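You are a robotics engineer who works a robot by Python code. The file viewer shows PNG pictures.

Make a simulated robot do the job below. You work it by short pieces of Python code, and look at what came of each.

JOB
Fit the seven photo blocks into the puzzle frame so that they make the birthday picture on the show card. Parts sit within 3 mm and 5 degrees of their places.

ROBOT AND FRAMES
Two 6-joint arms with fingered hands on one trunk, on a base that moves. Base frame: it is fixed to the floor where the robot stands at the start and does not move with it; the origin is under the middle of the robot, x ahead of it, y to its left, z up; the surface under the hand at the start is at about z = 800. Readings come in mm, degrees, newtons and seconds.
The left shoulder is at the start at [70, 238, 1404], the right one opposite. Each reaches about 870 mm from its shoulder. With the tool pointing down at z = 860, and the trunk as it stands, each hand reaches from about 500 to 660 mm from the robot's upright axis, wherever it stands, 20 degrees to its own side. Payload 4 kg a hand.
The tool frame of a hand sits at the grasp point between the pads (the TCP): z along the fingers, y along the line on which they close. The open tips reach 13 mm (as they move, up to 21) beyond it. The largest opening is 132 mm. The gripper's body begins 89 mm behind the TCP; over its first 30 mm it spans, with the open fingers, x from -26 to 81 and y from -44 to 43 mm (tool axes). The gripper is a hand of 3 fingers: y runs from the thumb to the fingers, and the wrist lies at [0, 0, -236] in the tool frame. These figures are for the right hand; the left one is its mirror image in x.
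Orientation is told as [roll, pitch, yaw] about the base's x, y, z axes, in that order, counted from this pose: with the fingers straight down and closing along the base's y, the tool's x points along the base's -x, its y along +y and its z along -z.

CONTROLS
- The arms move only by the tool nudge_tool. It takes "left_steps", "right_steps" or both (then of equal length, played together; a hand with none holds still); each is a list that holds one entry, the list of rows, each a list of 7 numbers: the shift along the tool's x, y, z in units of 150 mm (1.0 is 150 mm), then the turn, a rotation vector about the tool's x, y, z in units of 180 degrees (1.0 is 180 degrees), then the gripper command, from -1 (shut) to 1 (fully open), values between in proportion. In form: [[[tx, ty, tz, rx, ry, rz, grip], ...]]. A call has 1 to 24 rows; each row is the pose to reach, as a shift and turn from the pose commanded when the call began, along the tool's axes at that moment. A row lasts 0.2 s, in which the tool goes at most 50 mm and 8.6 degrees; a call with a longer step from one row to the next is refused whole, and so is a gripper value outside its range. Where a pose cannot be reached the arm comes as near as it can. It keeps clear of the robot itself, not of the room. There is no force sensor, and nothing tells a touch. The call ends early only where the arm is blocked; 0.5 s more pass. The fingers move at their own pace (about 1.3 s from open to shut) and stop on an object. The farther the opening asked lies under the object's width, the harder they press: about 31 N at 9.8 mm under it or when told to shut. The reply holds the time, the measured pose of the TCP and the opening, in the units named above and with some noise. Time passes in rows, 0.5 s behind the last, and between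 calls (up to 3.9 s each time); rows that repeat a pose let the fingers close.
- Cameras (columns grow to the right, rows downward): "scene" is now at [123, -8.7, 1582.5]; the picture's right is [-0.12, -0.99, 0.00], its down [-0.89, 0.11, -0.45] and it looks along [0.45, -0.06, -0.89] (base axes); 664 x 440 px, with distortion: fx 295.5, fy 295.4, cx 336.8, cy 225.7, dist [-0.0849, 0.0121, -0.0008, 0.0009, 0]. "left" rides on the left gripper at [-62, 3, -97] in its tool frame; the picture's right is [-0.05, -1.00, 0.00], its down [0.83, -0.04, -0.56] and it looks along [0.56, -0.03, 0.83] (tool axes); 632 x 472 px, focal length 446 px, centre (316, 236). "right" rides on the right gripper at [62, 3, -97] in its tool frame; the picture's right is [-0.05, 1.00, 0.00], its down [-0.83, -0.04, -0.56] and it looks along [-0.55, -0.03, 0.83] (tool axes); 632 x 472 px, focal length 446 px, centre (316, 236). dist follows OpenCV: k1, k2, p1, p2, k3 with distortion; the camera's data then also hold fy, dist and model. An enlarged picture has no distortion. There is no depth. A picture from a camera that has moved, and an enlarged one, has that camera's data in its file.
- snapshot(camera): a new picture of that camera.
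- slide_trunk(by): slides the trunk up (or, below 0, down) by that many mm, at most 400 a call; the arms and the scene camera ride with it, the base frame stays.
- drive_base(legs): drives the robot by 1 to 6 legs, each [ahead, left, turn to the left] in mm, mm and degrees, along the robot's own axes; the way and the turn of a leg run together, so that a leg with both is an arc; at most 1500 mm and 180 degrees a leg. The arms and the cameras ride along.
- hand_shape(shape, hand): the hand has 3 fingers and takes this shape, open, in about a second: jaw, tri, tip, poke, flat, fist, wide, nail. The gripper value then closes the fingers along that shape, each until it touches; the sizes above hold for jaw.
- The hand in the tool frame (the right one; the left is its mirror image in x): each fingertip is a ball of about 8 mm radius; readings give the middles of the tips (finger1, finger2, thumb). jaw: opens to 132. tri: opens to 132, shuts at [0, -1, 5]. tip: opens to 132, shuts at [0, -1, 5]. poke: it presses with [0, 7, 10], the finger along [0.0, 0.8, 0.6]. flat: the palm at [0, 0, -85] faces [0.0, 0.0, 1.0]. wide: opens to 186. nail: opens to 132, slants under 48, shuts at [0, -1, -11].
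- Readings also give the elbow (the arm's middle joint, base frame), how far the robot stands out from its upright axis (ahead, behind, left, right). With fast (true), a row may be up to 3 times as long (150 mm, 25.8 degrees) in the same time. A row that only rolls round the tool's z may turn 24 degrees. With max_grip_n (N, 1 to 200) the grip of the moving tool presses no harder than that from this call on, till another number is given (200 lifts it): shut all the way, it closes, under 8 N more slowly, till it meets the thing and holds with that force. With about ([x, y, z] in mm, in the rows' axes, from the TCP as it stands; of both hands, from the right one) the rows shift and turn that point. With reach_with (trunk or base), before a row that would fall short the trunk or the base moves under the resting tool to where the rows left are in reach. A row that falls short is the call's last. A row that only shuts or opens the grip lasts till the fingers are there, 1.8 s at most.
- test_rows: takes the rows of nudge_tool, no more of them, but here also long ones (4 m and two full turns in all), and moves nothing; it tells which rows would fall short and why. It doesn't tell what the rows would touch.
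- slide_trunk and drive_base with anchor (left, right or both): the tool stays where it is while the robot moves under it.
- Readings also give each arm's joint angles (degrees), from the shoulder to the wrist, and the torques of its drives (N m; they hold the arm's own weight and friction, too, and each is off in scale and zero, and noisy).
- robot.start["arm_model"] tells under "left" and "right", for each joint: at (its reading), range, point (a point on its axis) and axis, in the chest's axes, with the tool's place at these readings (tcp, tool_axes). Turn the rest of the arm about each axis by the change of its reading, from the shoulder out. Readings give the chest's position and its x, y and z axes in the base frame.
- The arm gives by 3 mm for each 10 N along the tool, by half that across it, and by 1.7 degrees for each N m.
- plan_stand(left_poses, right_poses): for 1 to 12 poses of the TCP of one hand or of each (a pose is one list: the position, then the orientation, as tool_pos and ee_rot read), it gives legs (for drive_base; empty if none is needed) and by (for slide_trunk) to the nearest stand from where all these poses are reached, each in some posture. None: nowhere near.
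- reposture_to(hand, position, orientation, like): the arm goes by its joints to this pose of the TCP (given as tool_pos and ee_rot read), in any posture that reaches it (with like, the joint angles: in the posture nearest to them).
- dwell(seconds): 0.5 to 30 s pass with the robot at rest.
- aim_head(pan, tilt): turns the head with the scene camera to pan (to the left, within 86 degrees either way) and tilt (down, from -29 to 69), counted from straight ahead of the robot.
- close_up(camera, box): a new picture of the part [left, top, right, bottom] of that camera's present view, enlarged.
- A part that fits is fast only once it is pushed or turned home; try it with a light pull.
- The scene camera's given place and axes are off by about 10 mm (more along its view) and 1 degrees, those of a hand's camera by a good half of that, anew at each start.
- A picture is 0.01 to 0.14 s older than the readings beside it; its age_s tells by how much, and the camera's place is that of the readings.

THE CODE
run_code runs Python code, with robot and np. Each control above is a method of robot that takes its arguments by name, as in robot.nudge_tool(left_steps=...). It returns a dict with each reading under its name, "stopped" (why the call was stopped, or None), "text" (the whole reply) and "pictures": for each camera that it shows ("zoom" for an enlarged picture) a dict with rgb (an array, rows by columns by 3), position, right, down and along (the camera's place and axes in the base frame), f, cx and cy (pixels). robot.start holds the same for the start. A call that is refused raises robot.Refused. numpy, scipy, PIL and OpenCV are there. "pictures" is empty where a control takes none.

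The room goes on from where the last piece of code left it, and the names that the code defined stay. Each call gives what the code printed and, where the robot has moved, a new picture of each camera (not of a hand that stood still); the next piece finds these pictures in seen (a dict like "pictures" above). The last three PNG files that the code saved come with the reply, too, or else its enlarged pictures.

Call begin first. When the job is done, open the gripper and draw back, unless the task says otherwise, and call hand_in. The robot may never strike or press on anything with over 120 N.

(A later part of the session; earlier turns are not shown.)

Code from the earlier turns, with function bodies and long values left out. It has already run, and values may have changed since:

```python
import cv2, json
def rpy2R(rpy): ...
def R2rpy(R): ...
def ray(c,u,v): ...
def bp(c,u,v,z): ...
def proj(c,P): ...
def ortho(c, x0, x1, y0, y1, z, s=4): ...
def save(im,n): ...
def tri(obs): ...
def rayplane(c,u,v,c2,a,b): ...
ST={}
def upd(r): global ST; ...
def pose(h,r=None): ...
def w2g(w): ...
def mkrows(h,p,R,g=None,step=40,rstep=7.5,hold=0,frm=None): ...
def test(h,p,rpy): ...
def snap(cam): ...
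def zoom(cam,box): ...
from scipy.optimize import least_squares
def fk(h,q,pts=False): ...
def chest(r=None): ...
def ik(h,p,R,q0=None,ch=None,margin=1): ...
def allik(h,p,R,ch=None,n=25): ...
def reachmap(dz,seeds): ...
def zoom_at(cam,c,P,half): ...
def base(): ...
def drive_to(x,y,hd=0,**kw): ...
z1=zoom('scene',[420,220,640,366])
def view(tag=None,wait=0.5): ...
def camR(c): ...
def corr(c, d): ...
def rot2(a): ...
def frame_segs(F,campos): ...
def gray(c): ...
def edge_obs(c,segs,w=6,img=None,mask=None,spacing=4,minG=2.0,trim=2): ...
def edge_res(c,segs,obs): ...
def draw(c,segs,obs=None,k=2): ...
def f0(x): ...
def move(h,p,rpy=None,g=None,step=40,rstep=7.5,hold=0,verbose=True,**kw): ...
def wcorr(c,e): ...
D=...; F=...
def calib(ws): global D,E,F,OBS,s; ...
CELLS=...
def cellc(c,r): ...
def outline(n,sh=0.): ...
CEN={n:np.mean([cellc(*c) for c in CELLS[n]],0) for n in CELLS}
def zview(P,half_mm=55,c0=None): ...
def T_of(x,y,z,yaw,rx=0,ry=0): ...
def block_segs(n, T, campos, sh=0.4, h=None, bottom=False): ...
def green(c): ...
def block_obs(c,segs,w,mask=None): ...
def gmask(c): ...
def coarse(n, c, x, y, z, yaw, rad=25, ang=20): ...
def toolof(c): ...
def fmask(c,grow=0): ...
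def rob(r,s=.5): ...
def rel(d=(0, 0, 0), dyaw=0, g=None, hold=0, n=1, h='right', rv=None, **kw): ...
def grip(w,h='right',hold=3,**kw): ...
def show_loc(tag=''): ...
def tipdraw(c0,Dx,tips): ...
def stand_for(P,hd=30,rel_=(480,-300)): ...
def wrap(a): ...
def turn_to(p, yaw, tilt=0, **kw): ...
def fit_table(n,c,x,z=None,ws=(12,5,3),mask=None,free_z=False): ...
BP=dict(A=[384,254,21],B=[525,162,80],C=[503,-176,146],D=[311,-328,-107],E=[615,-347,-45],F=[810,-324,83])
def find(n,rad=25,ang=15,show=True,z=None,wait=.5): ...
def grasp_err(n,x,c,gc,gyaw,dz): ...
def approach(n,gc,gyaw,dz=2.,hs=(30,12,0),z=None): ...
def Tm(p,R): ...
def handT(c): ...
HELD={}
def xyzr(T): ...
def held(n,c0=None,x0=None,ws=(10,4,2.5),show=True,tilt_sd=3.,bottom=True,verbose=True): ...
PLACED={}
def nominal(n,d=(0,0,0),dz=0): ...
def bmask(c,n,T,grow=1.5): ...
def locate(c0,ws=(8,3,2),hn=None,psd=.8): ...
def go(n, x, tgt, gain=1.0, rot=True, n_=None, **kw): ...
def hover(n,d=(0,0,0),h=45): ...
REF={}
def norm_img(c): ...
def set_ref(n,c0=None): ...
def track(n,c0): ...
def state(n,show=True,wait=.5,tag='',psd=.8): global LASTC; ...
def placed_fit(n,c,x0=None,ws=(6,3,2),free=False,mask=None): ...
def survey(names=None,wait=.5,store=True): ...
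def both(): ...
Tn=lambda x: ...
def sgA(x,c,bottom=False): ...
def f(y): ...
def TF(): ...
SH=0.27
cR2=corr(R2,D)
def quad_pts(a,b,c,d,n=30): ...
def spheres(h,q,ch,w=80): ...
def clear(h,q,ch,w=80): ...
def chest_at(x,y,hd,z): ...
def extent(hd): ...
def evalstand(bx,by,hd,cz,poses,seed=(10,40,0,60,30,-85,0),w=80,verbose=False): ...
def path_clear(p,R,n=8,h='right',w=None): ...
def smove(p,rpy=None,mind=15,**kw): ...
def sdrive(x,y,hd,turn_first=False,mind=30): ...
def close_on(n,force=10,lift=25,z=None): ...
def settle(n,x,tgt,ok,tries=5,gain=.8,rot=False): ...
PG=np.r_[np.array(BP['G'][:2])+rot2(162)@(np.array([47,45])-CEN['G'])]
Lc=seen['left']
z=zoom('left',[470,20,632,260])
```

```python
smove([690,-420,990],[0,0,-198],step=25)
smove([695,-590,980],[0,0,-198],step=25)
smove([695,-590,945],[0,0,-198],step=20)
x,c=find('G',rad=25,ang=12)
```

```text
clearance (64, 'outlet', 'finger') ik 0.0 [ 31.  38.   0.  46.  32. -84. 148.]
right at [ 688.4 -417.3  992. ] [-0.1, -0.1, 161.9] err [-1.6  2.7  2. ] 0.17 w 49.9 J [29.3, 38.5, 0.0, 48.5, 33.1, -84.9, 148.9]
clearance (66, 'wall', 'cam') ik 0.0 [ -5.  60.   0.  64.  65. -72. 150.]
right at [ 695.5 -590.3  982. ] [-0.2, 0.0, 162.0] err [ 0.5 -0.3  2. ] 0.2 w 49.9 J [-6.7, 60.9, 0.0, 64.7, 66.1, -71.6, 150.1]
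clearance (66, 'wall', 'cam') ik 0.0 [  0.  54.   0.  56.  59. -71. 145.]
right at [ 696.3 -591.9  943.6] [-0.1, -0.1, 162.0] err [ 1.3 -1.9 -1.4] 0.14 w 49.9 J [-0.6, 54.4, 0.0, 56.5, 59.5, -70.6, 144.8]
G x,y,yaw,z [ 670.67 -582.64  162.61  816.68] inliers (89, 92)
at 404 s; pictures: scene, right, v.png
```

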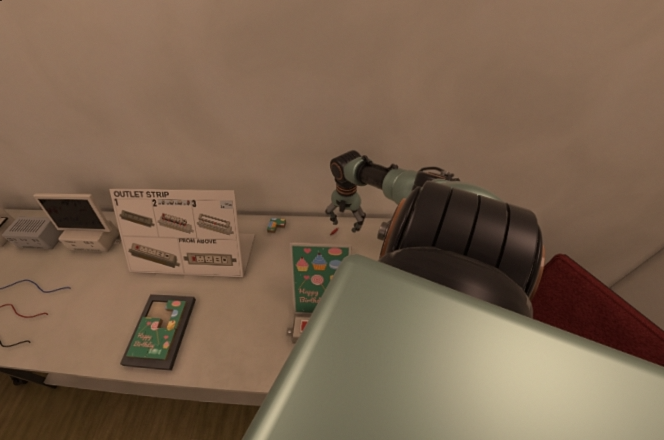

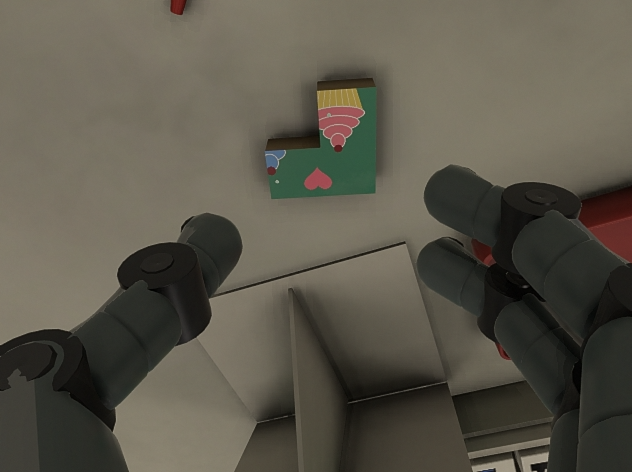

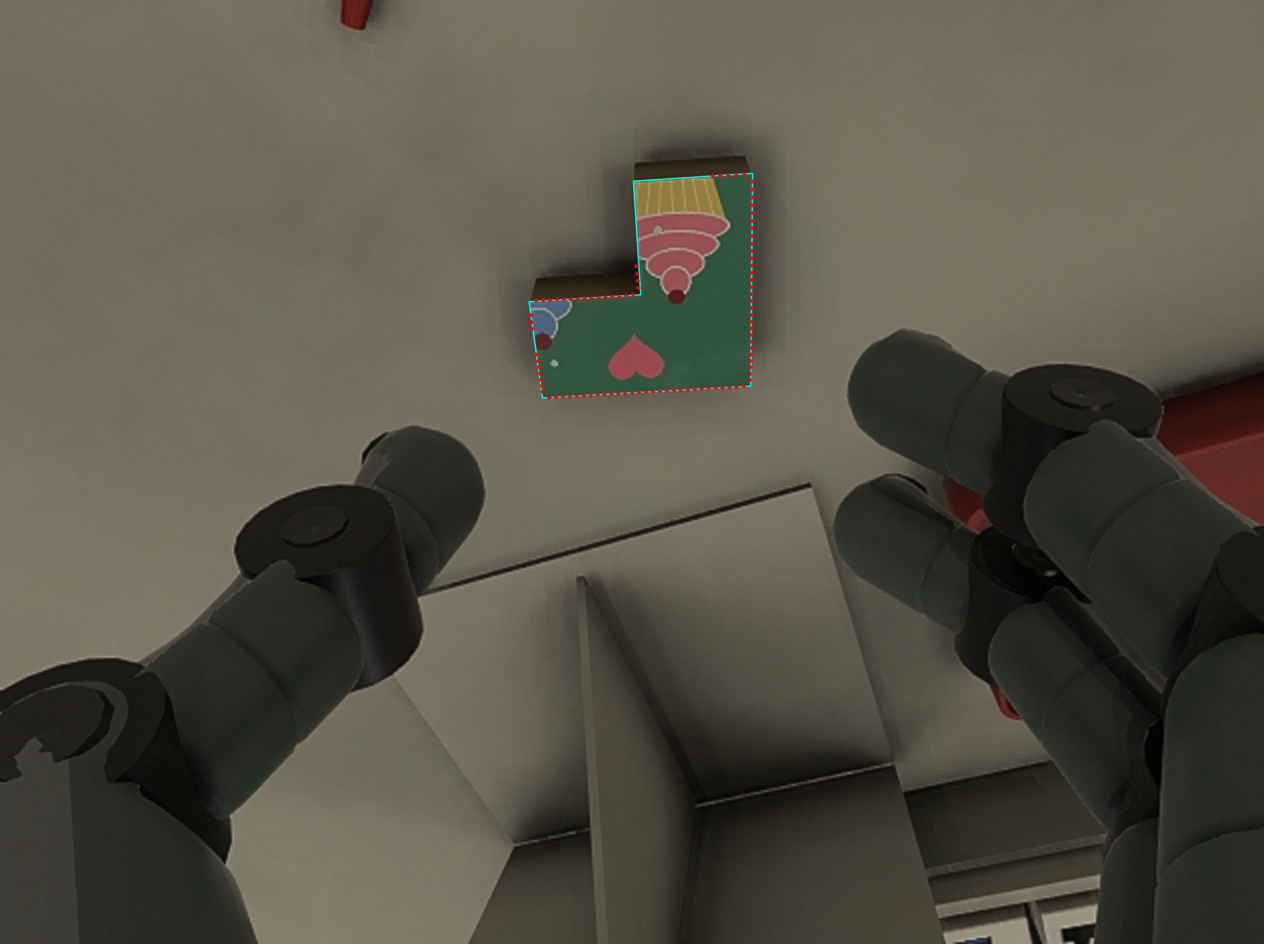

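```python
upd(robot.slide_trunk(by=-62)); print(ST['right_tool_pos'],clear('right',ST['right_joint angles'],chest(),50))
grip(47,hold=2)
x=BP['G']; tgt=np.r_[x[:2]+rot2(x[2])@(np.array([45,45])-CEN['G']),819]; w_=path_clear(tgt,[0,0,x[2]]); print(tgt,w_)
assert w_[0][0]>25 and w_[1]<1
approach('G',(45,45),0,1.4)
```

```text
[694.5, -592.6, 881.2] (67, 'wall', 'cam')
[ 686.76 -598.16  819.  ] ((45, 'show', 'fore'), np.float64(5.122057573582824e-13), array([  8.39,  45.72,   0.  ,  39.63,  51.98, -63.96, 134.84]))
right at [ 687.  -596.5  859.4] [0.0, -0.1, 162.7] err [0.24 1.66 0.2 ] 0.13 w 47.3 J [0.0, 51.7, 0.0, 53.6, 57.7, -68.3, 142.3]
G x,y,yaw,z [ 670.41 -583.52  162.53  816.84] inliers (74, 77)
  step [ -3.06  -3.31 -11.62] [-0.04  0.02 -0.26]
G x,y,yaw,z [ 669.16 -584.41  162.54  817.1 ] inliers (65, 69)
  step [  0.71   1.13 -17.9 ] [ 0.01 -0.03 -0.3 ]
G x,y,yaw,z [ 669.73 -583.43  162.48  818.17] inliers (66, 70)
  step [  0.76   0.8  -11.81] [ 0.09 -0.14  0.16]
G x,y,yaw,z [ 670.25 -584.55  162.56  816.8 ] inliers (74, 74)
  left [-1.71  0.9   0.42] [ 0.06 -0.14  0.2 ]
G x,y,yaw,z [ 669.17 -583.17  162.49  817.21] inliers (73, 73)
  left [-0.6   0.21 -0.19] [-0.03 -0.22  0.23]
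at 412 s; pictures: scene, right, left, v.png
```

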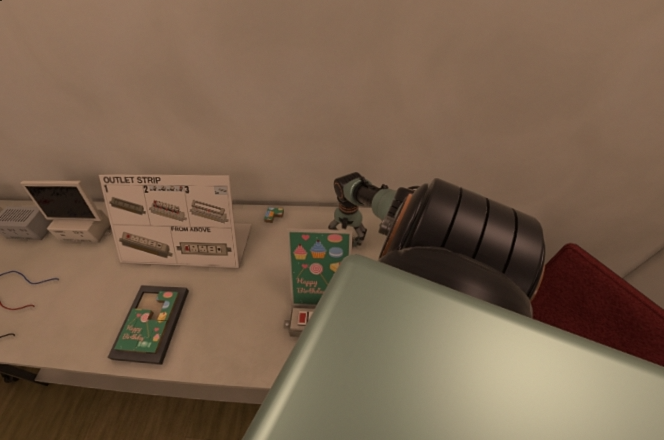

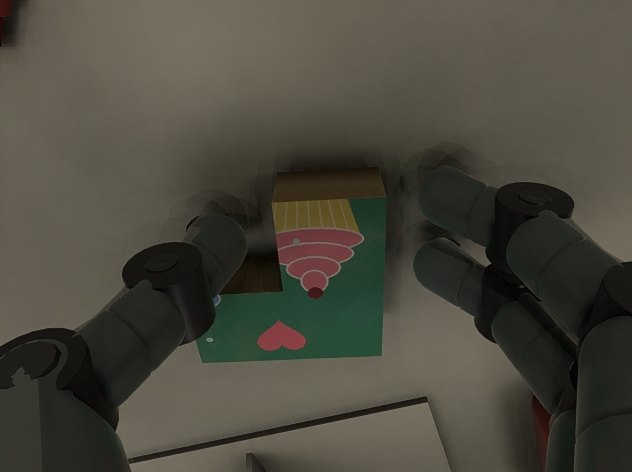

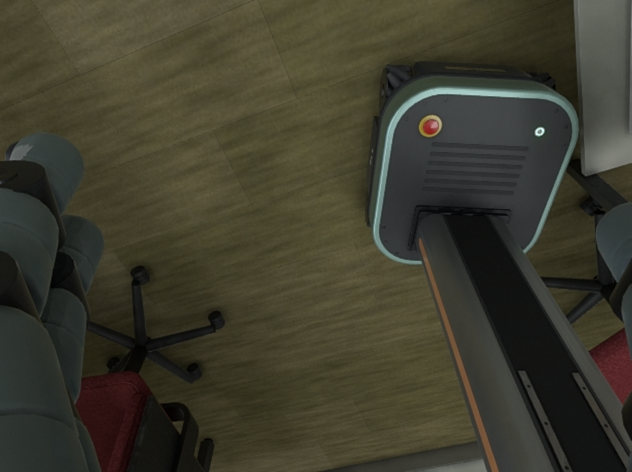

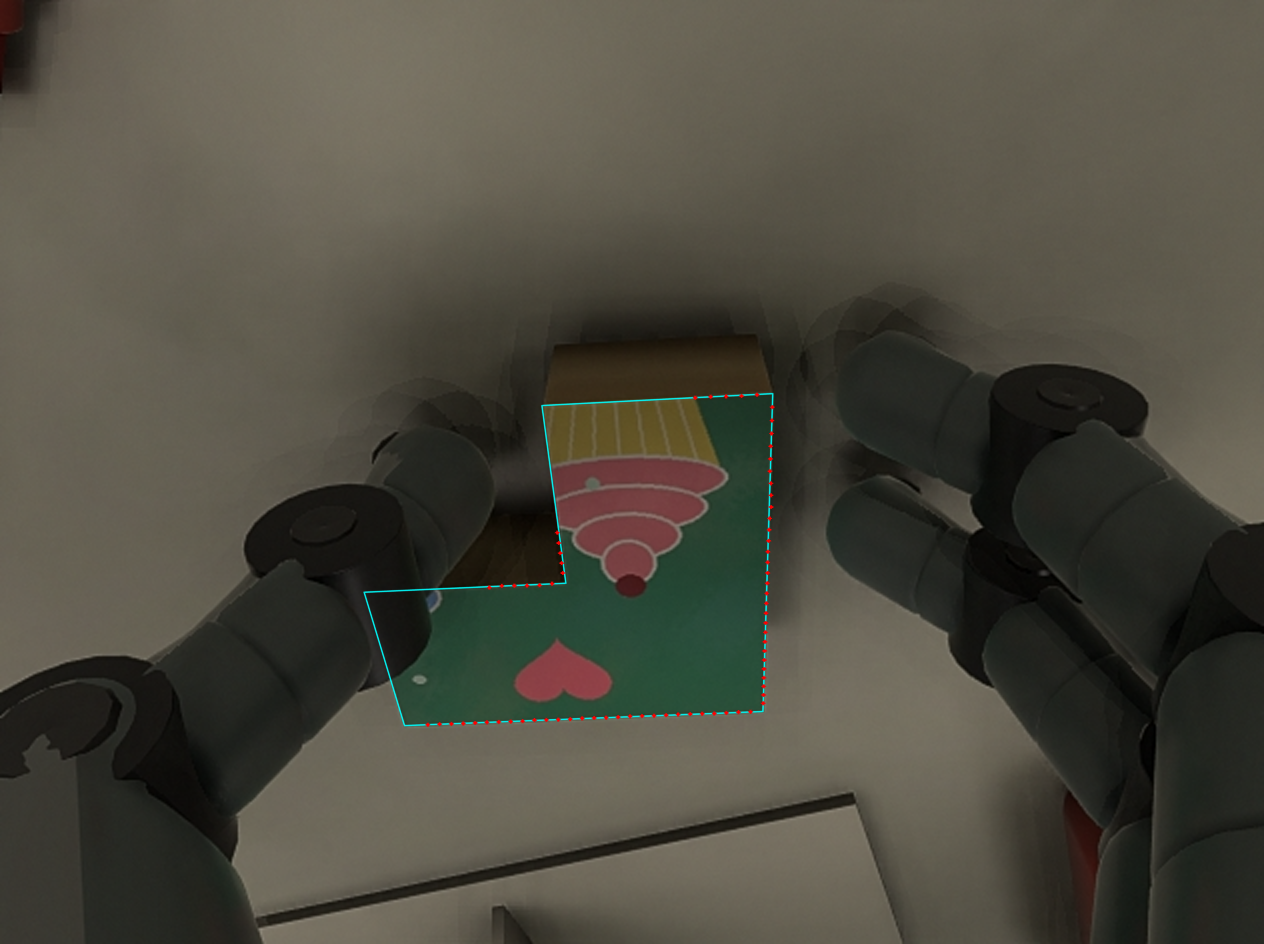

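```python
x,c=find('G',rad=0,show=False); d,rv=grasp_err('G',x,c,(47,45),0,1.0); print(d); rel(d)
close_on('G',10)
```

```text
G x,y,yaw,z [ 669.19 -583.14  162.47  817.19] inliers (72, 73)
[-2.5   0.72 -0.62]
G x,y,yaw,z [ 669.72 -584.45  162.55  817.46] inliers (64, 71)
before [17.61 -9.9  -0.45  0.22  0.07  0.02]
26.5 [[12.3, 19.5, 5.1], [-12.3, 20.2, 4.6], [-0.4, -20.7, 4.8]]
closed [17.81 -9.98 -0.13  0.18 -0.54 -0.19] [-0.24  1.11]
lifted [17.79 -9.99 -0.12  0.17 -0.59 -0.19] [-0.23  1.12]
held G [18.09 -9.97 -0.44  0.18 -0.63 -0.18] sd [0.39 0.15 0.45 0.39 0.29 0.3 ] inl 30 30 w 26.5
HELD [17.79 -9.99 -0.12  0.17 -0.59 -0.19] 17
at 417 s; pictures: scene, right, v.png
```

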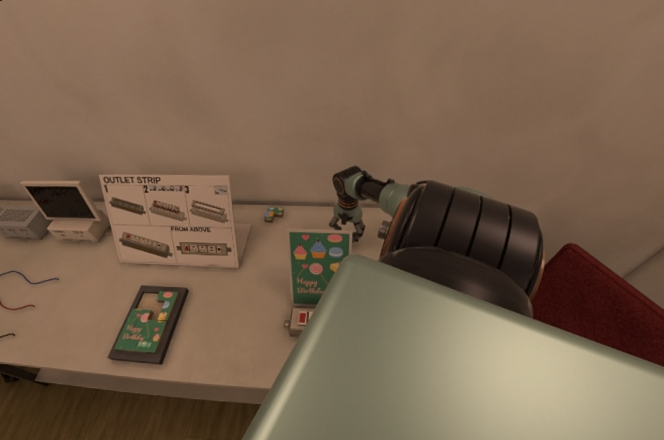

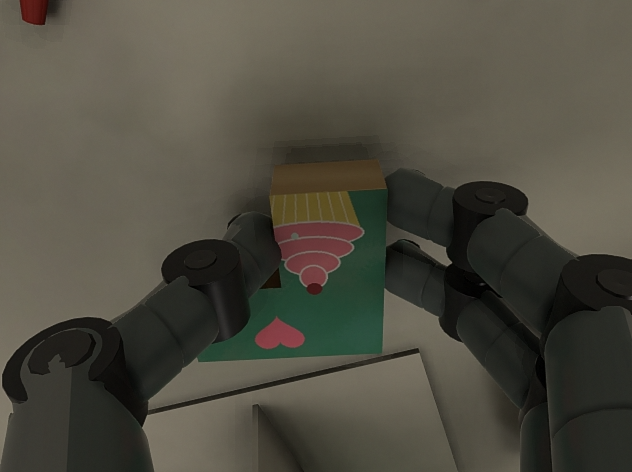

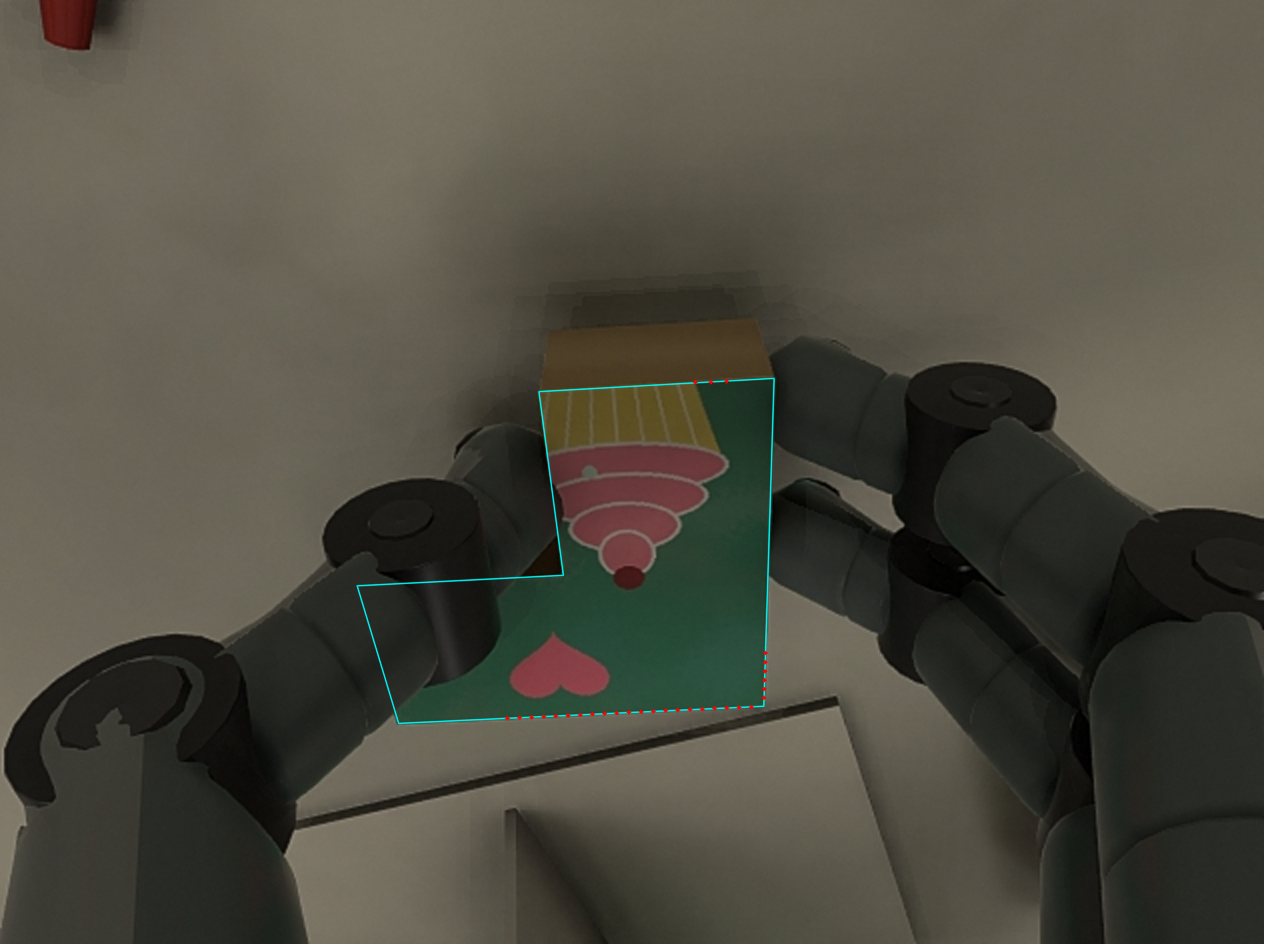

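```python
smove([695,-592,885],[0,0,162],step=15)
upd(robot.slide_trunk(by=60))
smove([695,-590,975],[0,0,-198],step=15)
smove([690,-420,985],[0,0,-198],step=20)
smove([660,-365,990],[0,0,-180],step=20)
smove([600,-338,990],[0,0,-150],step=20)
smove([430,-315,990],[0,0,-120],step=25)
print(track('G',view()),ST['right_grip_width'])
sdrive(-160,-600,65)
```

```text
clearance (63, 'show', 'fore') ik 0.0 [ -0.  54.   0.  56.  59. -71. 145.]
right at [ 694.5 -594.7  886.1] [0.1, -0.1, 162.3] err [-0.5 -2.7  1.1] 0.33 w 26.5 J [-1.8, 55.1, 0.0, 57.5, 60.5, -70.6, 145.1]
clearance (66, 'wall', 'cam') ik 0.0 [ -5.  59.   0.  63.  64. -72. 149.]
right at [ 695.4 -588.5  976.4] [0.0, 0.3, 162.3] err [0.4 1.5 1.4] 0.42 w 26.9 J [-6.2, 60.4, 0.0, 64.6, 65.0, -71.8, 150.0]
clearance (68, 'wall', 'cam') ik 0.0 [ 31.  38.   0.  46.  32. -84. 148.]
right at [ 689.1 -419.5  985.6] [-0.3, 0.2, 161.8] err [-0.9  0.5  0.6] 0.41 w 26.9 J [29.0, 38.5, 0.0, 47.8, 33.3, -83.9, 148.6]
clearance (63, 'outlet', 'finger') ik 0.0 [ 35.  32.   0.  46.  26. -85. 134.]
right at [ 661.2 -366.6  989.6] [0.3, -0.5, 179.7] err [ 1.2 -1.6 -0.4] 0.66 w 26.9 J [34.1, 32.4, 0.0, 46.7, 26.6, -86.1, 133.8]
clearance (47, 'outlet', 'cam') ik 0.0 [ 28.  27.   0.  61.  24. -91. 112.]
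right at [ 601.2 -339.5  989.4] [0.1, 0.3, -149.9] err [ 1.2 -1.5 -0.6] 0.33 w 26.9 J [26.8, 27.8, 0.0, 62.2, 24.4, -91.4, 112.5]
clearance (55, 'show', 'finger') ik 0.0 [  13.   11.    0.   89.   11. -103.   95.]
right at [ 428.3 -315.4  989.3] [-0.3, 0.2, -119.8] err [-1.7 -0.4 -0.7] 0.41 w 26.9 J [12.5, 11.0, 0.0, 90.6, 11.3, -102.9, 95.4]
(array([ 17.71, -10.1 ,  -0.33,   0.38,  -0.33,   0.42]), array([-0.53, -0.43], dtype=float32)) 26.9
drive clearance (110, 'show', 'finger', 'right') front 226
base [-160.  -605.2   65.1] stands [572.0, 253.0, 521.0, 362.0] R [319.7, -289.1, 989.8] L [-313.7, -74.8, 1142.1]
at 432 s; pictures: scene, right, left
```

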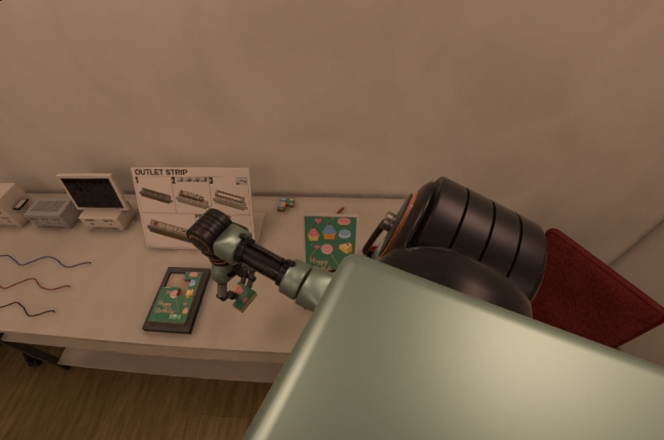

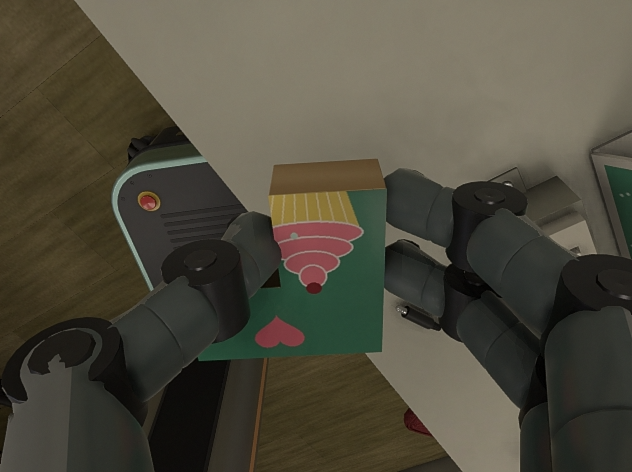

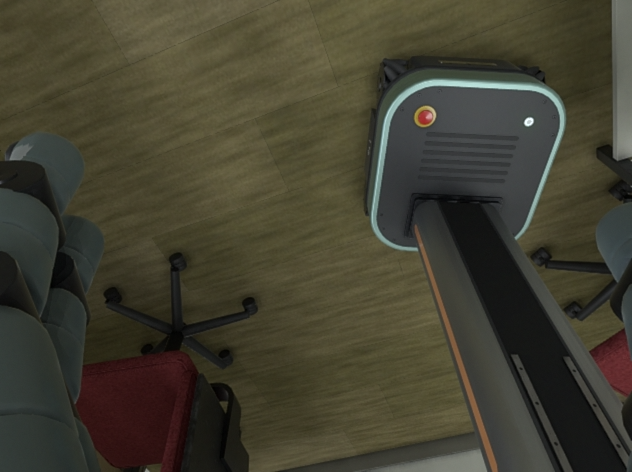

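```python
smove([320,-290,960],[0,0,-60],step=25)
upd(robot.slide_trunk(by=-45))
sdrive(-90,-300,65)
hover('G',(3,3,0),45)
x=state('G')
```

```text
clearance (156, 'strip', 'finger') ik 0.0 [ 13.  10.   0.  85.  10. -98.  34.]
right at [ 319.7 -289.3  961.7] [-0.1, -0.1, -59.9] err [-0.3  0.7  1.7] 0.17 w 26.8 J [12.1, 9.7, 0.0, 86.2, 9.7, -98.3, 34.3]
drive clearance (138, 'strip', 'finger', 'right') front 188
base [ -88.9 -298.8   65.3] stands [548.0, 247.0, 523.0, 350.0] R [385.1, 18.9, 914.2] L [-246.7, 230.6, 1096.1]
right at [429.7  20.2 915. ] [-0.2, -0.3, -1.4] err [ 0.19 -0.66 -2.  ] 0.36 w 27.0 J [16.6, 14.2, 0.0, 78.8, 13.4, -95.7, -26.1]
right at [429.9  22.9 874.4] [0.8, 0.5, -1.5] err [ 0.39  2.04 -0.85] 0.38 w 27.0 J [17.1, 13.1, 0.0, 71.0, 13.3, -87.9, -27.6]
 dX dY h yaw rx ry [ 2.13  5.07 44.49  0.52  1.25  2.08] | e [-0.68 -0.32  0.97] sd [0.33 0.24 0.2 ] 
      tq [10.19  3.19  6.42  0.17  0.15 -0.08] slip [ 0.01 -0.38 -0.59  0.4   0.98  1.78] px [-1.64 -0.26]
at 443 s; pictures: scene, right, left, v.png
```

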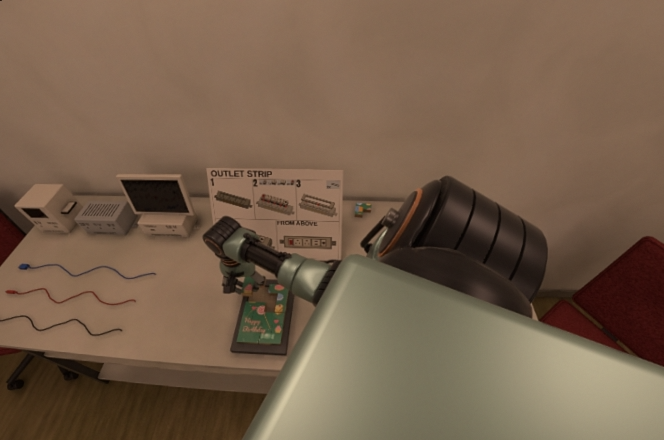

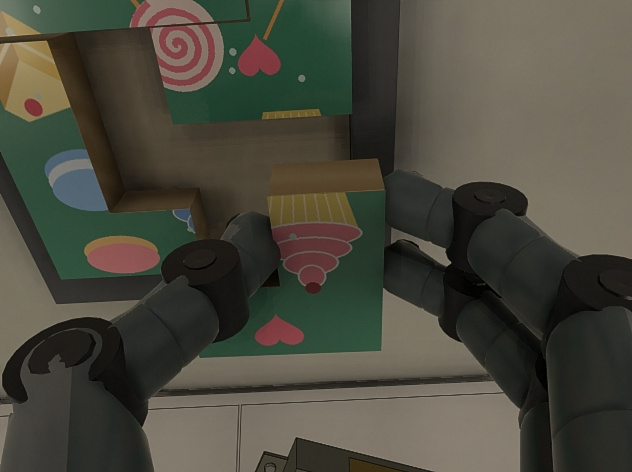

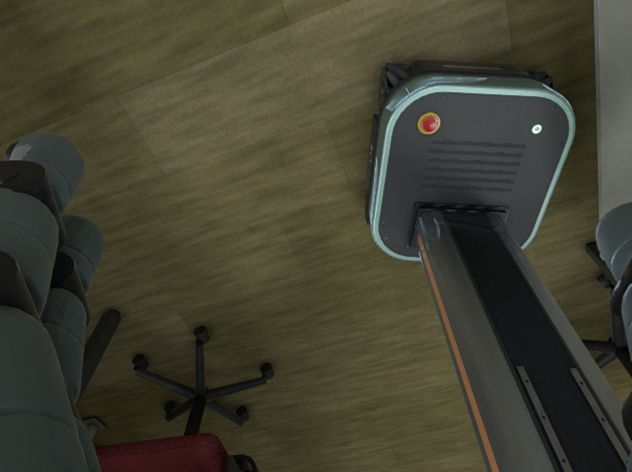

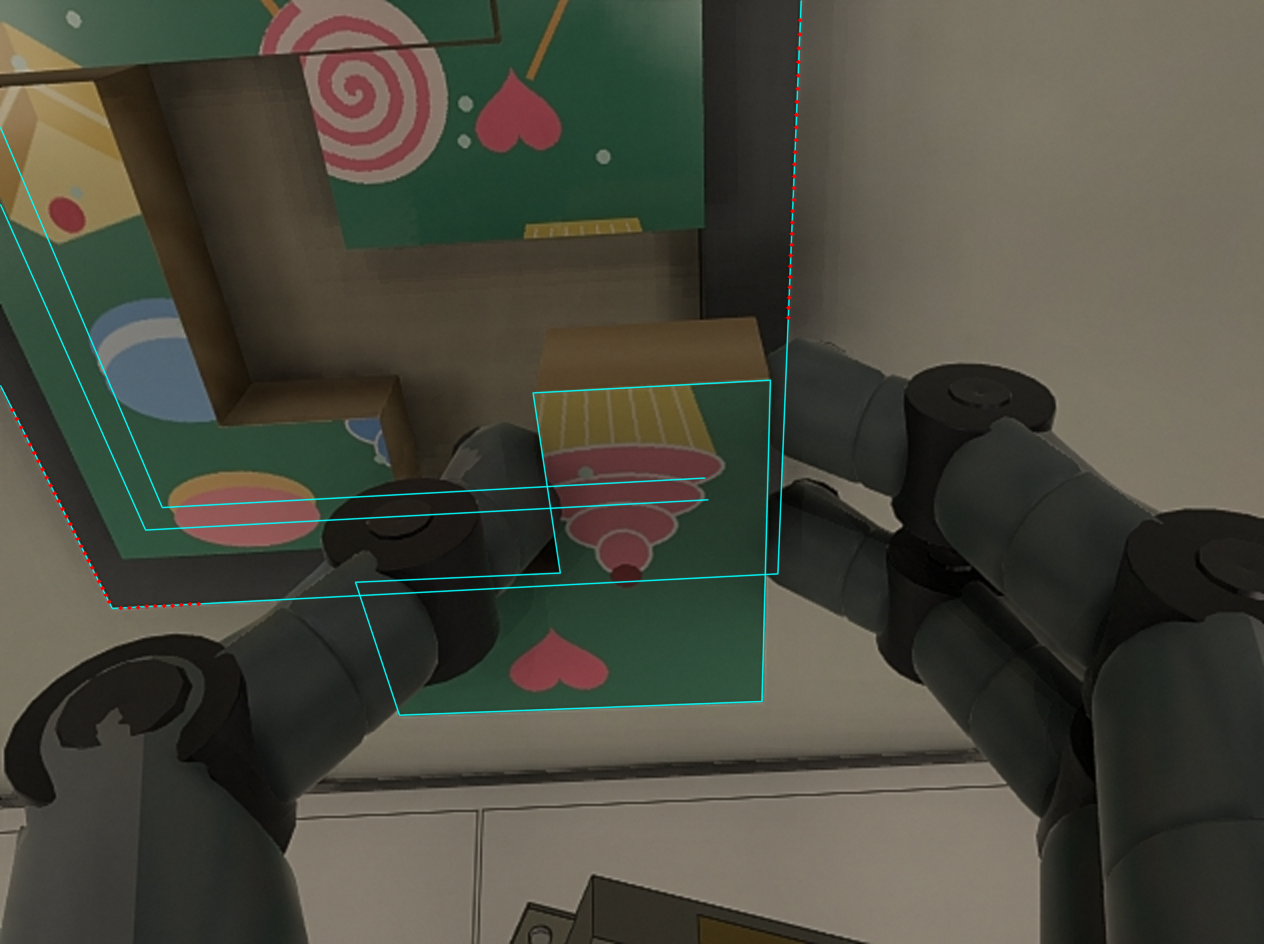

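```python
def free_segs(n,d,campos,hn=None):
    # top edges of a placed block, cell by cell, that face an empty cell or the rim
    T=nominal(n,d); occ={c for m in PLACED if m!=hn for c in CELLS[m]}; segs=[]
    for (cc,rr) in CELLS[n]:
        q=cellc(cc,rr)-CEN[n]
        for (dc,dr),nn in {(0,-1):(1,0),(0,1):(-1,0),(-1,0):(0,1),(1,0):(0,-1)}.items():
            if (cc+dc,rr+dr) in occ: continue
            nn=np.array(nn,float); t=np.array([-nn[1],nn[0]]); m_=q+nn*(15-SH)
            a=T@np.r_[m_-t*14.5,0,1]; b=T@np.r_[m_+t*14.5,0,1]
            segs.append(dict(key=(n,(cc,rr,dc,dr),'t'),a=a[:3],b=b[:3],n=T[:3,:3]@np.r_[nn,0],pol=-1,use=True))
    return segs
def locate(c0,ws=(8,3,2),hn=None,psd=.8,bsd=.35):
    global DB
    gray(c0); green(c0); c1=corr(c0,D); names=[n for n in PLACED if n!=hn] if hn else []
    y=np.zeros(6+3*len(names))
    m0=fmask(c1,-1 if hn else 0)
    if hn: m0=m0|bmask(c1,hn,handT(c1)@T_of(*HELD[hn]),1.2)
    k=c0['f']/446
    bs=lambda y: sum([free_segs(n,PLACED[n]+y[6+3*i:9+3*i],c1['position'],hn) for i,n in enumerate(names)],[])
    for w in ws:
        c=wcorr(c1,y[:6]); sg=frame_segs(F,c['position']); m=m0.copy()
        for n,d in PLACED.items():
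            if n!=hn: m|=bmask(c,n,nominal(n,d),2.5 if w>3 else 1.5)
        for s_ in sg:
            if w>3 and s_['pol']<0: s_['use']=False
        ob=edge_obs(c,sg,w=w*k,mask=m,spacing=2,minG=1.5)
        ob2=block_obs(c,bs(y),w*k,m0) if names else {}
        def f(y):
            c=wcorr(c1,y[:6]); sc=max(.5,w/6)*k
            return np.concatenate([rob(edge_res(c,sg,ob),sc)*.7,rob(edge_res(c,bs(y),ob2),sc)*.7,y[:3]/psd,y[3:6]/.08,y[6:]/bsd])
        s=least_squares(f,y,max_nfev=15); y=s.x
    sd=np.sqrt(np.diag(np.linalg.inv(s.jac.T@s.jac)))
    DB={n:PLACED[n]+y[6+3*i:9+3*i] for i,n in enumerate(names)}
    return wcorr(c1,y[:6]),y[:6],sd,sg+bs(y),{**ob,**ob2},m
PLACED.update(A=np.array([0,-.97,0]),E=np.array([-.75,-.55,.4]),C=np.array([-.65,-.28,0]),D=np.array([-1.25,.4,-.15]))
_track=track
def track(n,c0):
    R_=REF[n]; c=corr(c0,D); im=norm_img(c0)
    p1,st,err=cv2.calcOpticalFlowPyrLK(R_['im'],im,R_['pts'][:,None],None,winSize=(17,17),maxLevel=2,criteria=(3,40,.003))
    ok=st[:,0]>0; p1=p1[ok,0]; Q=R_['Q'][ok]; Th=handT(c)
    def f(x):
        T=Th@T_of(*x); return np.r_[rob((proj(c,Q@T[:3,:3].T+T[:3,3])-p1).ravel(),.2),(x-R_['x'])/[2,2,1.5,2,2.5,2.5]]
    s=least_squares(f,R_['x']); return s.x,np.median(p1-R_['pts'][ok],0)
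x=state('G'); print(DB)
go('G',x,[2,2,24],n_=4); x=state('G',tag=24); print(DB)
```

```text
dX dY h yaw rx ry [ 2.51  5.08 44.37  0.31  1.21  1.7 ] | e [-0.56 -0.29  0.89] sd [0.26 0.22 0.18] 
      tq [10.51  2.86  6.57  0.17  0.16 -0.1 ] slip [-0.04 -0.3  -0.53  0.23  0.91  1.4 ] px [-1.25 -0.37]
{'A': array([ 0.  , -0.97, -0.  ]), 'E': array([-0.78, -0.55,  0.43]), 'C': array([-0.65, -0.28,  0.  ]), 'D': array([-1.16,  0.29, -0.11]), 'B': array([ 0.46, -0.81, -0.  ])}
24 dX dY h yaw rx ry [ 1.85 -0.23 24.74 -0.3  -0.08  0.02] | e [-0.65  0.01  0.76] sd [0.25 0.2  0.17] 
      tq [ 9.73  2.67  6.71  0.14  0.15 -0.13] slip [-0.05 -0.29 -0.51  0.22  0.87  1.43] px [-1.21 -0.39]
{'A': array([ 0.  , -0.97, -0.  ]), 'E': array([-0.72, -0.55,  0.45]), 'C': array([-0.65, -0.28,  0.  ]), 'D': array([-1.02,  0.38, -0.27]), 'B': array([ 0.37, -0.68, -0.14])}
at 446 s; pictures: scene, right, v.png
```

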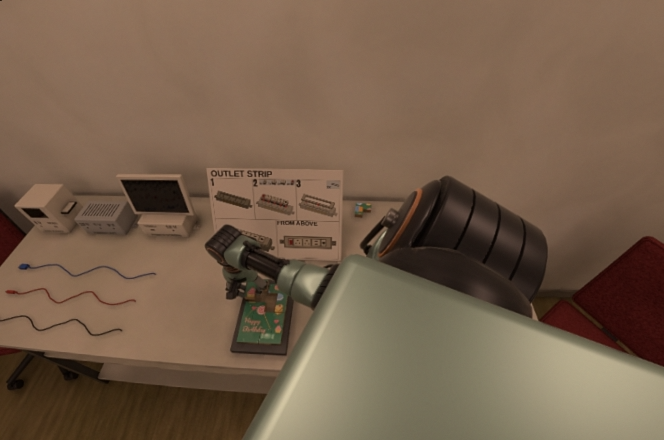

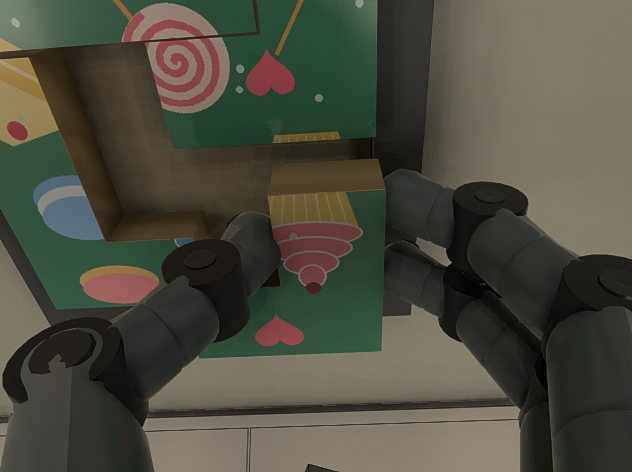

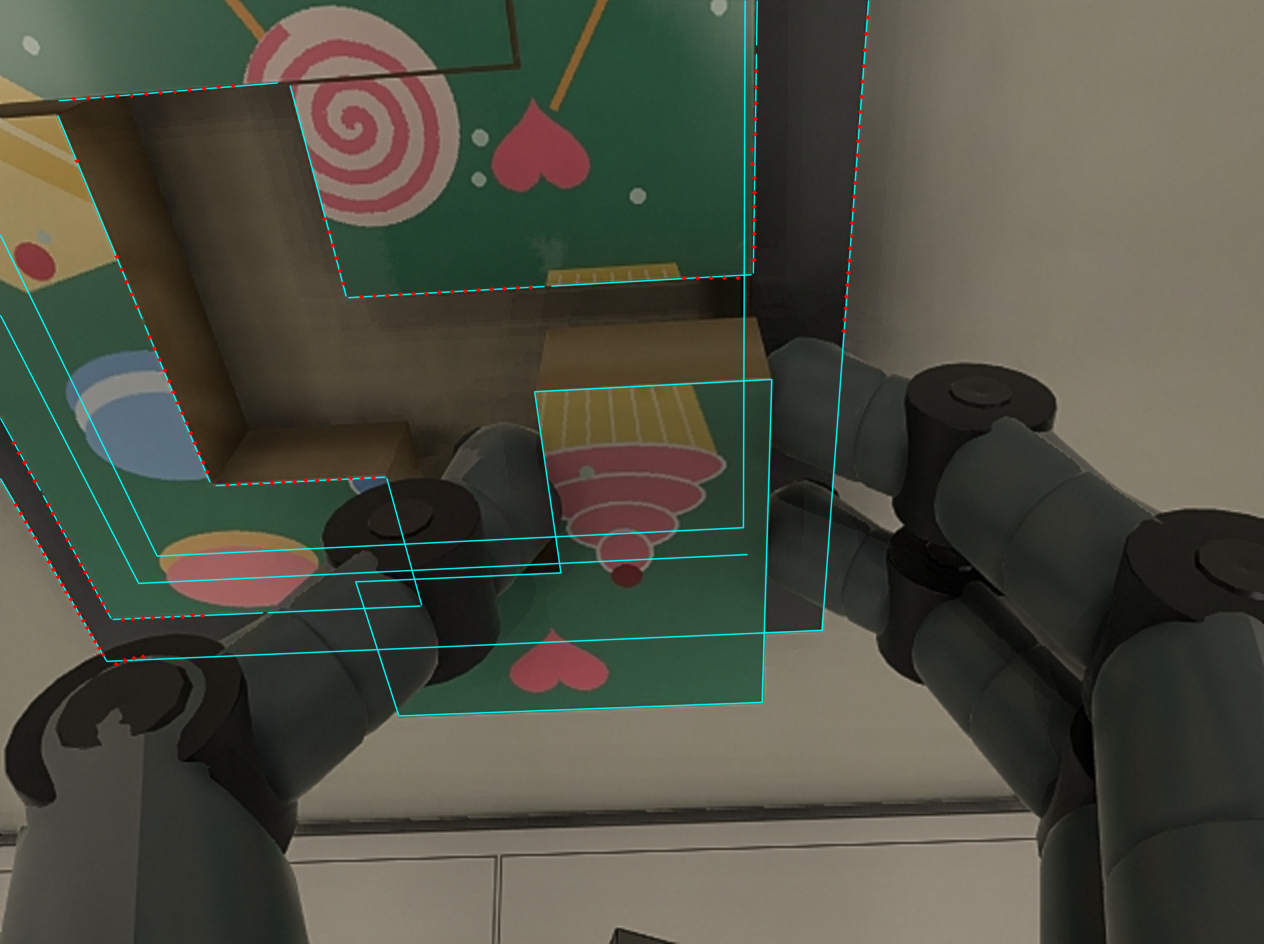

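```python
go('G',x,[1.8,2,21],n_=2); x=state('G',tag=21)
go('G',x,[1.5,1.5,11],n_=3); x=state('G',tag=11)
x,ok=settle('G',x,[-1.4,-1.2,10],lambda x: x[0]<-.6 and x[1]<-.5 and abs(x[3])<.5 and x[2]>8.5 and abs(x[4])<.7 and abs(x[5])<.7,gain=.9,rot=True)
if ok:
    rel([0,0,-4],n=2); x=state('G',tag='down')
```

```text
21 dX dY h yaw rx ry [ 2.07  1.32 22.47  0.24 -0.13  0.1 ] | e [-0.3   0.02 -0.14] sd [0.25 0.2  0.17] 
      tq [10.24  2.48  6.79  0.14  0.17 -0.1 ] slip [-0.06 -0.29 -0.5   0.22  0.89  1.43] px [-1.21 -0.39]
11 dX dY h yaw rx ry [ 1.54  1.88  9.93  0.18 -0.08  0.02] | e [ 0.93 -0.24  0.27] sd [0.25 0.18 0.17] 
      tq [10.    2.06  6.67  0.13  0.14 -0.11] slip [-0.08 -0.29 -0.47  0.23  0.87  1.46] px [-1.12 -0.4 ]
adj dX dY h yaw rx ry [-1.39  0.04  9.72 -0.2   0.36  0.06] | e [-0.04  0.5   0.15] sd [0.25 0.19 0.17] 
      tq [10.    2.08  6.75  0.17  0.15 -0.1 ] slip [-0.09 -0.28 -0.47  0.24  0.91  1.44] px [-1.1  -0.39]
adj dX dY h yaw rx ry [-0.61 -1.33 10.96 -0.28 -0.27 -0.5 ] | e [-0.51 -0.16  0.43] sd [0.25 0.19 0.16] 
      tq [10.08  1.82  6.69  0.18  0.17 -0.11] slip [-0.05 -0.28 -0.51  0.23  0.87  1.4 ] px [-1.07 -0.42]
down dX dY h yaw rx ry [-1.26 -0.44  6.49 -0.24 -0.19 -0.38] | e [-0.28  0.2   1.03] sd [0.24 0.17 0.17] 
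      tq [10.    2.78  6.5   0.13  0.18 -0.12] slip [-0.07 -0.28 -0.48  0.26  0.89  1.38] px [-1.11 -0.4 ]
at 451 s; pictures: scene, right, v.png
```

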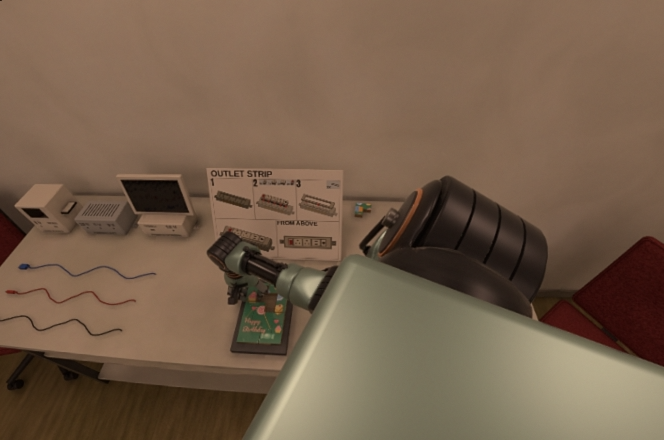

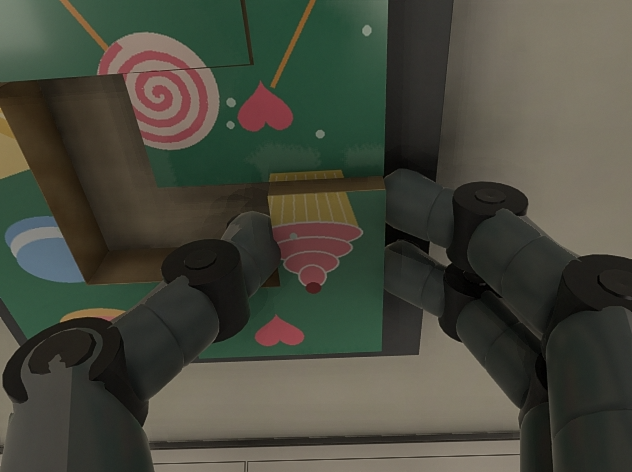

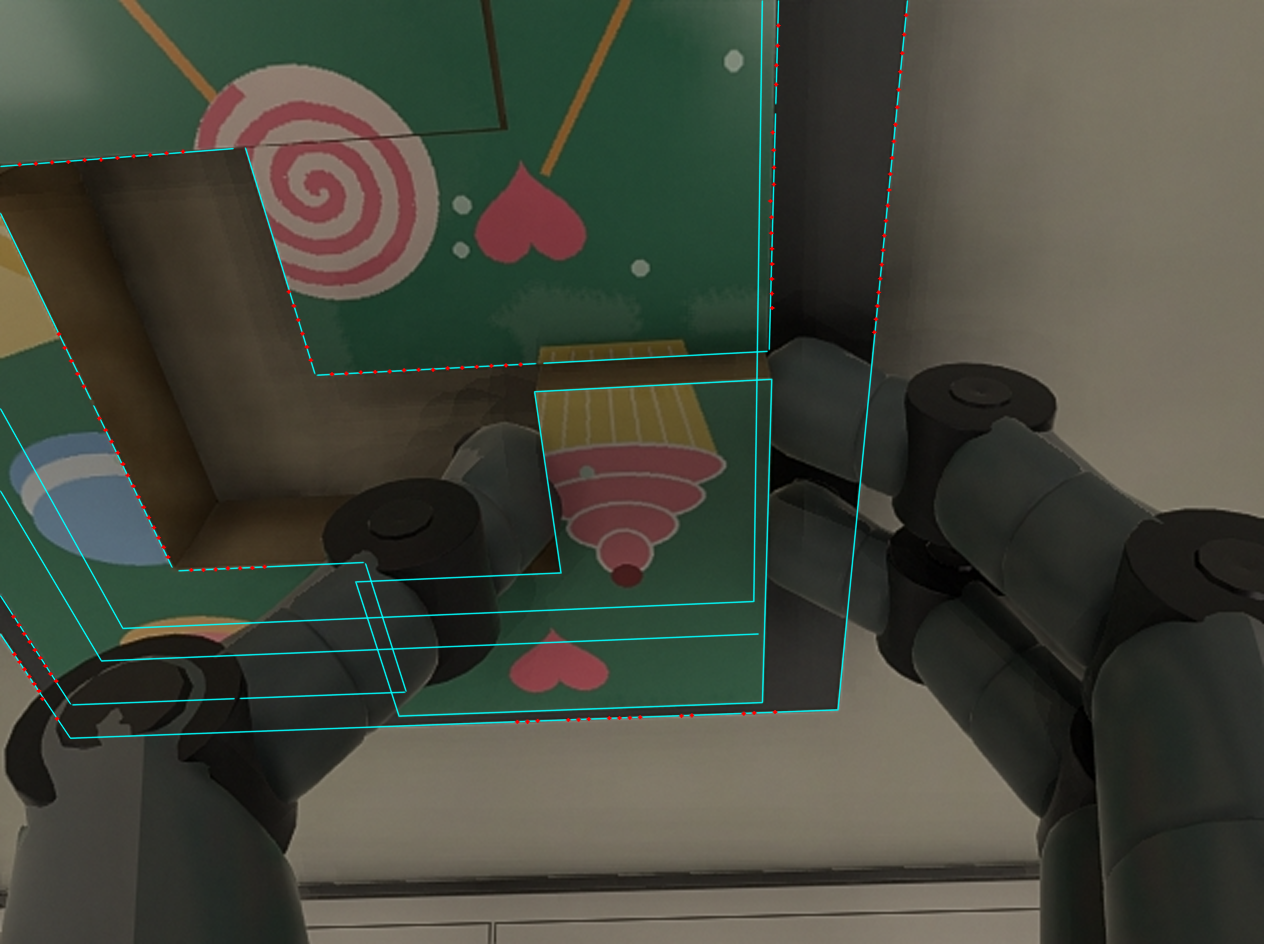

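```python
go('G',x,[-.7,-.3,4.2],rot=False,n_=2); x=state('G',tag='down')
x,ok=settle('G',x,[.8,.7,4.0],lambda x: x[0]>.3 and x[1]>.25,tries=4,gain=.8)
r=grip(35,hold=4); print(r['right_grip_width'])
PLACED['G']=x[[0,1,3]]
rel([0,0,30],n=5)
grip(110,hold=1); move('right',[385,-20,880],[0,0,0])
c=survey(['G','B','D','E'],store=False)
```

```text
down dX dY h yaw rx ry [-0.95 -0.87  4.38 -0.13 -0.03 -0.19] | e [ 1.07 -1.34 -0.46] sd [0.23 0.17 0.16] 
      tq [ 9.77  2.2   6.31  0.11  0.25 -0.12] slip [-0.02 -0.32 -0.55  0.37  0.99  1.55] px [-1.28 -0.08]
adj dX dY h yaw rx ry [0.07 0.63 4.11 0.1  0.21 0.21] | e [ 0.03 -0.5   0.1 ] sd [0.24 0.16 0.16] 
      tq [ 9.32  2.4   6.28  0.    0.36 -0.06] slip [-0.03 -0.38 -0.57  0.57  1.19  1.95] px [-1.63 -0.29]
adj dX dY h yaw rx ry [ 0.21  0.48  4.17 -0.02  0.4  -0.32] | e [ 0.03 -0.48  0.1 ] sd [0.23 0.16 0.17] 
      tq [ 9.22  2.7   5.58  0.08  0.34 -0.09] slip [-0.03 -0.57 -0.87  0.46  1.34  1.41] px [-2.2 -1.1]
adj dX dY h yaw rx ry [0.36 0.61 3.88 0.06 0.65 0.06] | e [-0.24  0.44  0.14] sd [0.24 0.16 0.17] 
      tq [ 8.34  3.39  5.59 -0.18  0.37 -0.05] slip [-0.11 -0.63 -0.83  0.46  1.43  1.55] px [-2.43 -0.75]
33.7
right at [385.5 -21.8 879.8] [0.0, -0.2, 0.0] err [ 0.5 -1.8 -0.2] 0.2 w 109.5 J [5.5, 12.2, 0.0, 87.4, 11.9, -92.6, -25.2]
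e [-0.85 -1.02 -0.02  0.   -0.01 -0.1 ] sd [0.23 0.2  0.09]
G [-0.81 -0.48  1.36] sd [0.05 0.04 0.12] (87, 91) free [-2.29 -1.25  1.39  1.83  0.4   0.32]
B [ 0.46 -0.98 -0.07] sd [0.05 0.04 0.07] (108, 122) free [-0.38 -0.37 -0.09  1.27 -0.54  0.27]
D [-1.46  0.31 -0.11] sd [0.06 0.03 0.07] (85, 91) free [-1.35  0.21 -0.03  0.07  0.93  0.12]
E [-0.74 -0.44  0.28] sd [0.05 0.03 0.09] (60, 75) free [-0.74 -0.23 -0.01 -0.22 -0.74 -0.66]
at 462 s; pictures: scene, right, v.png
```

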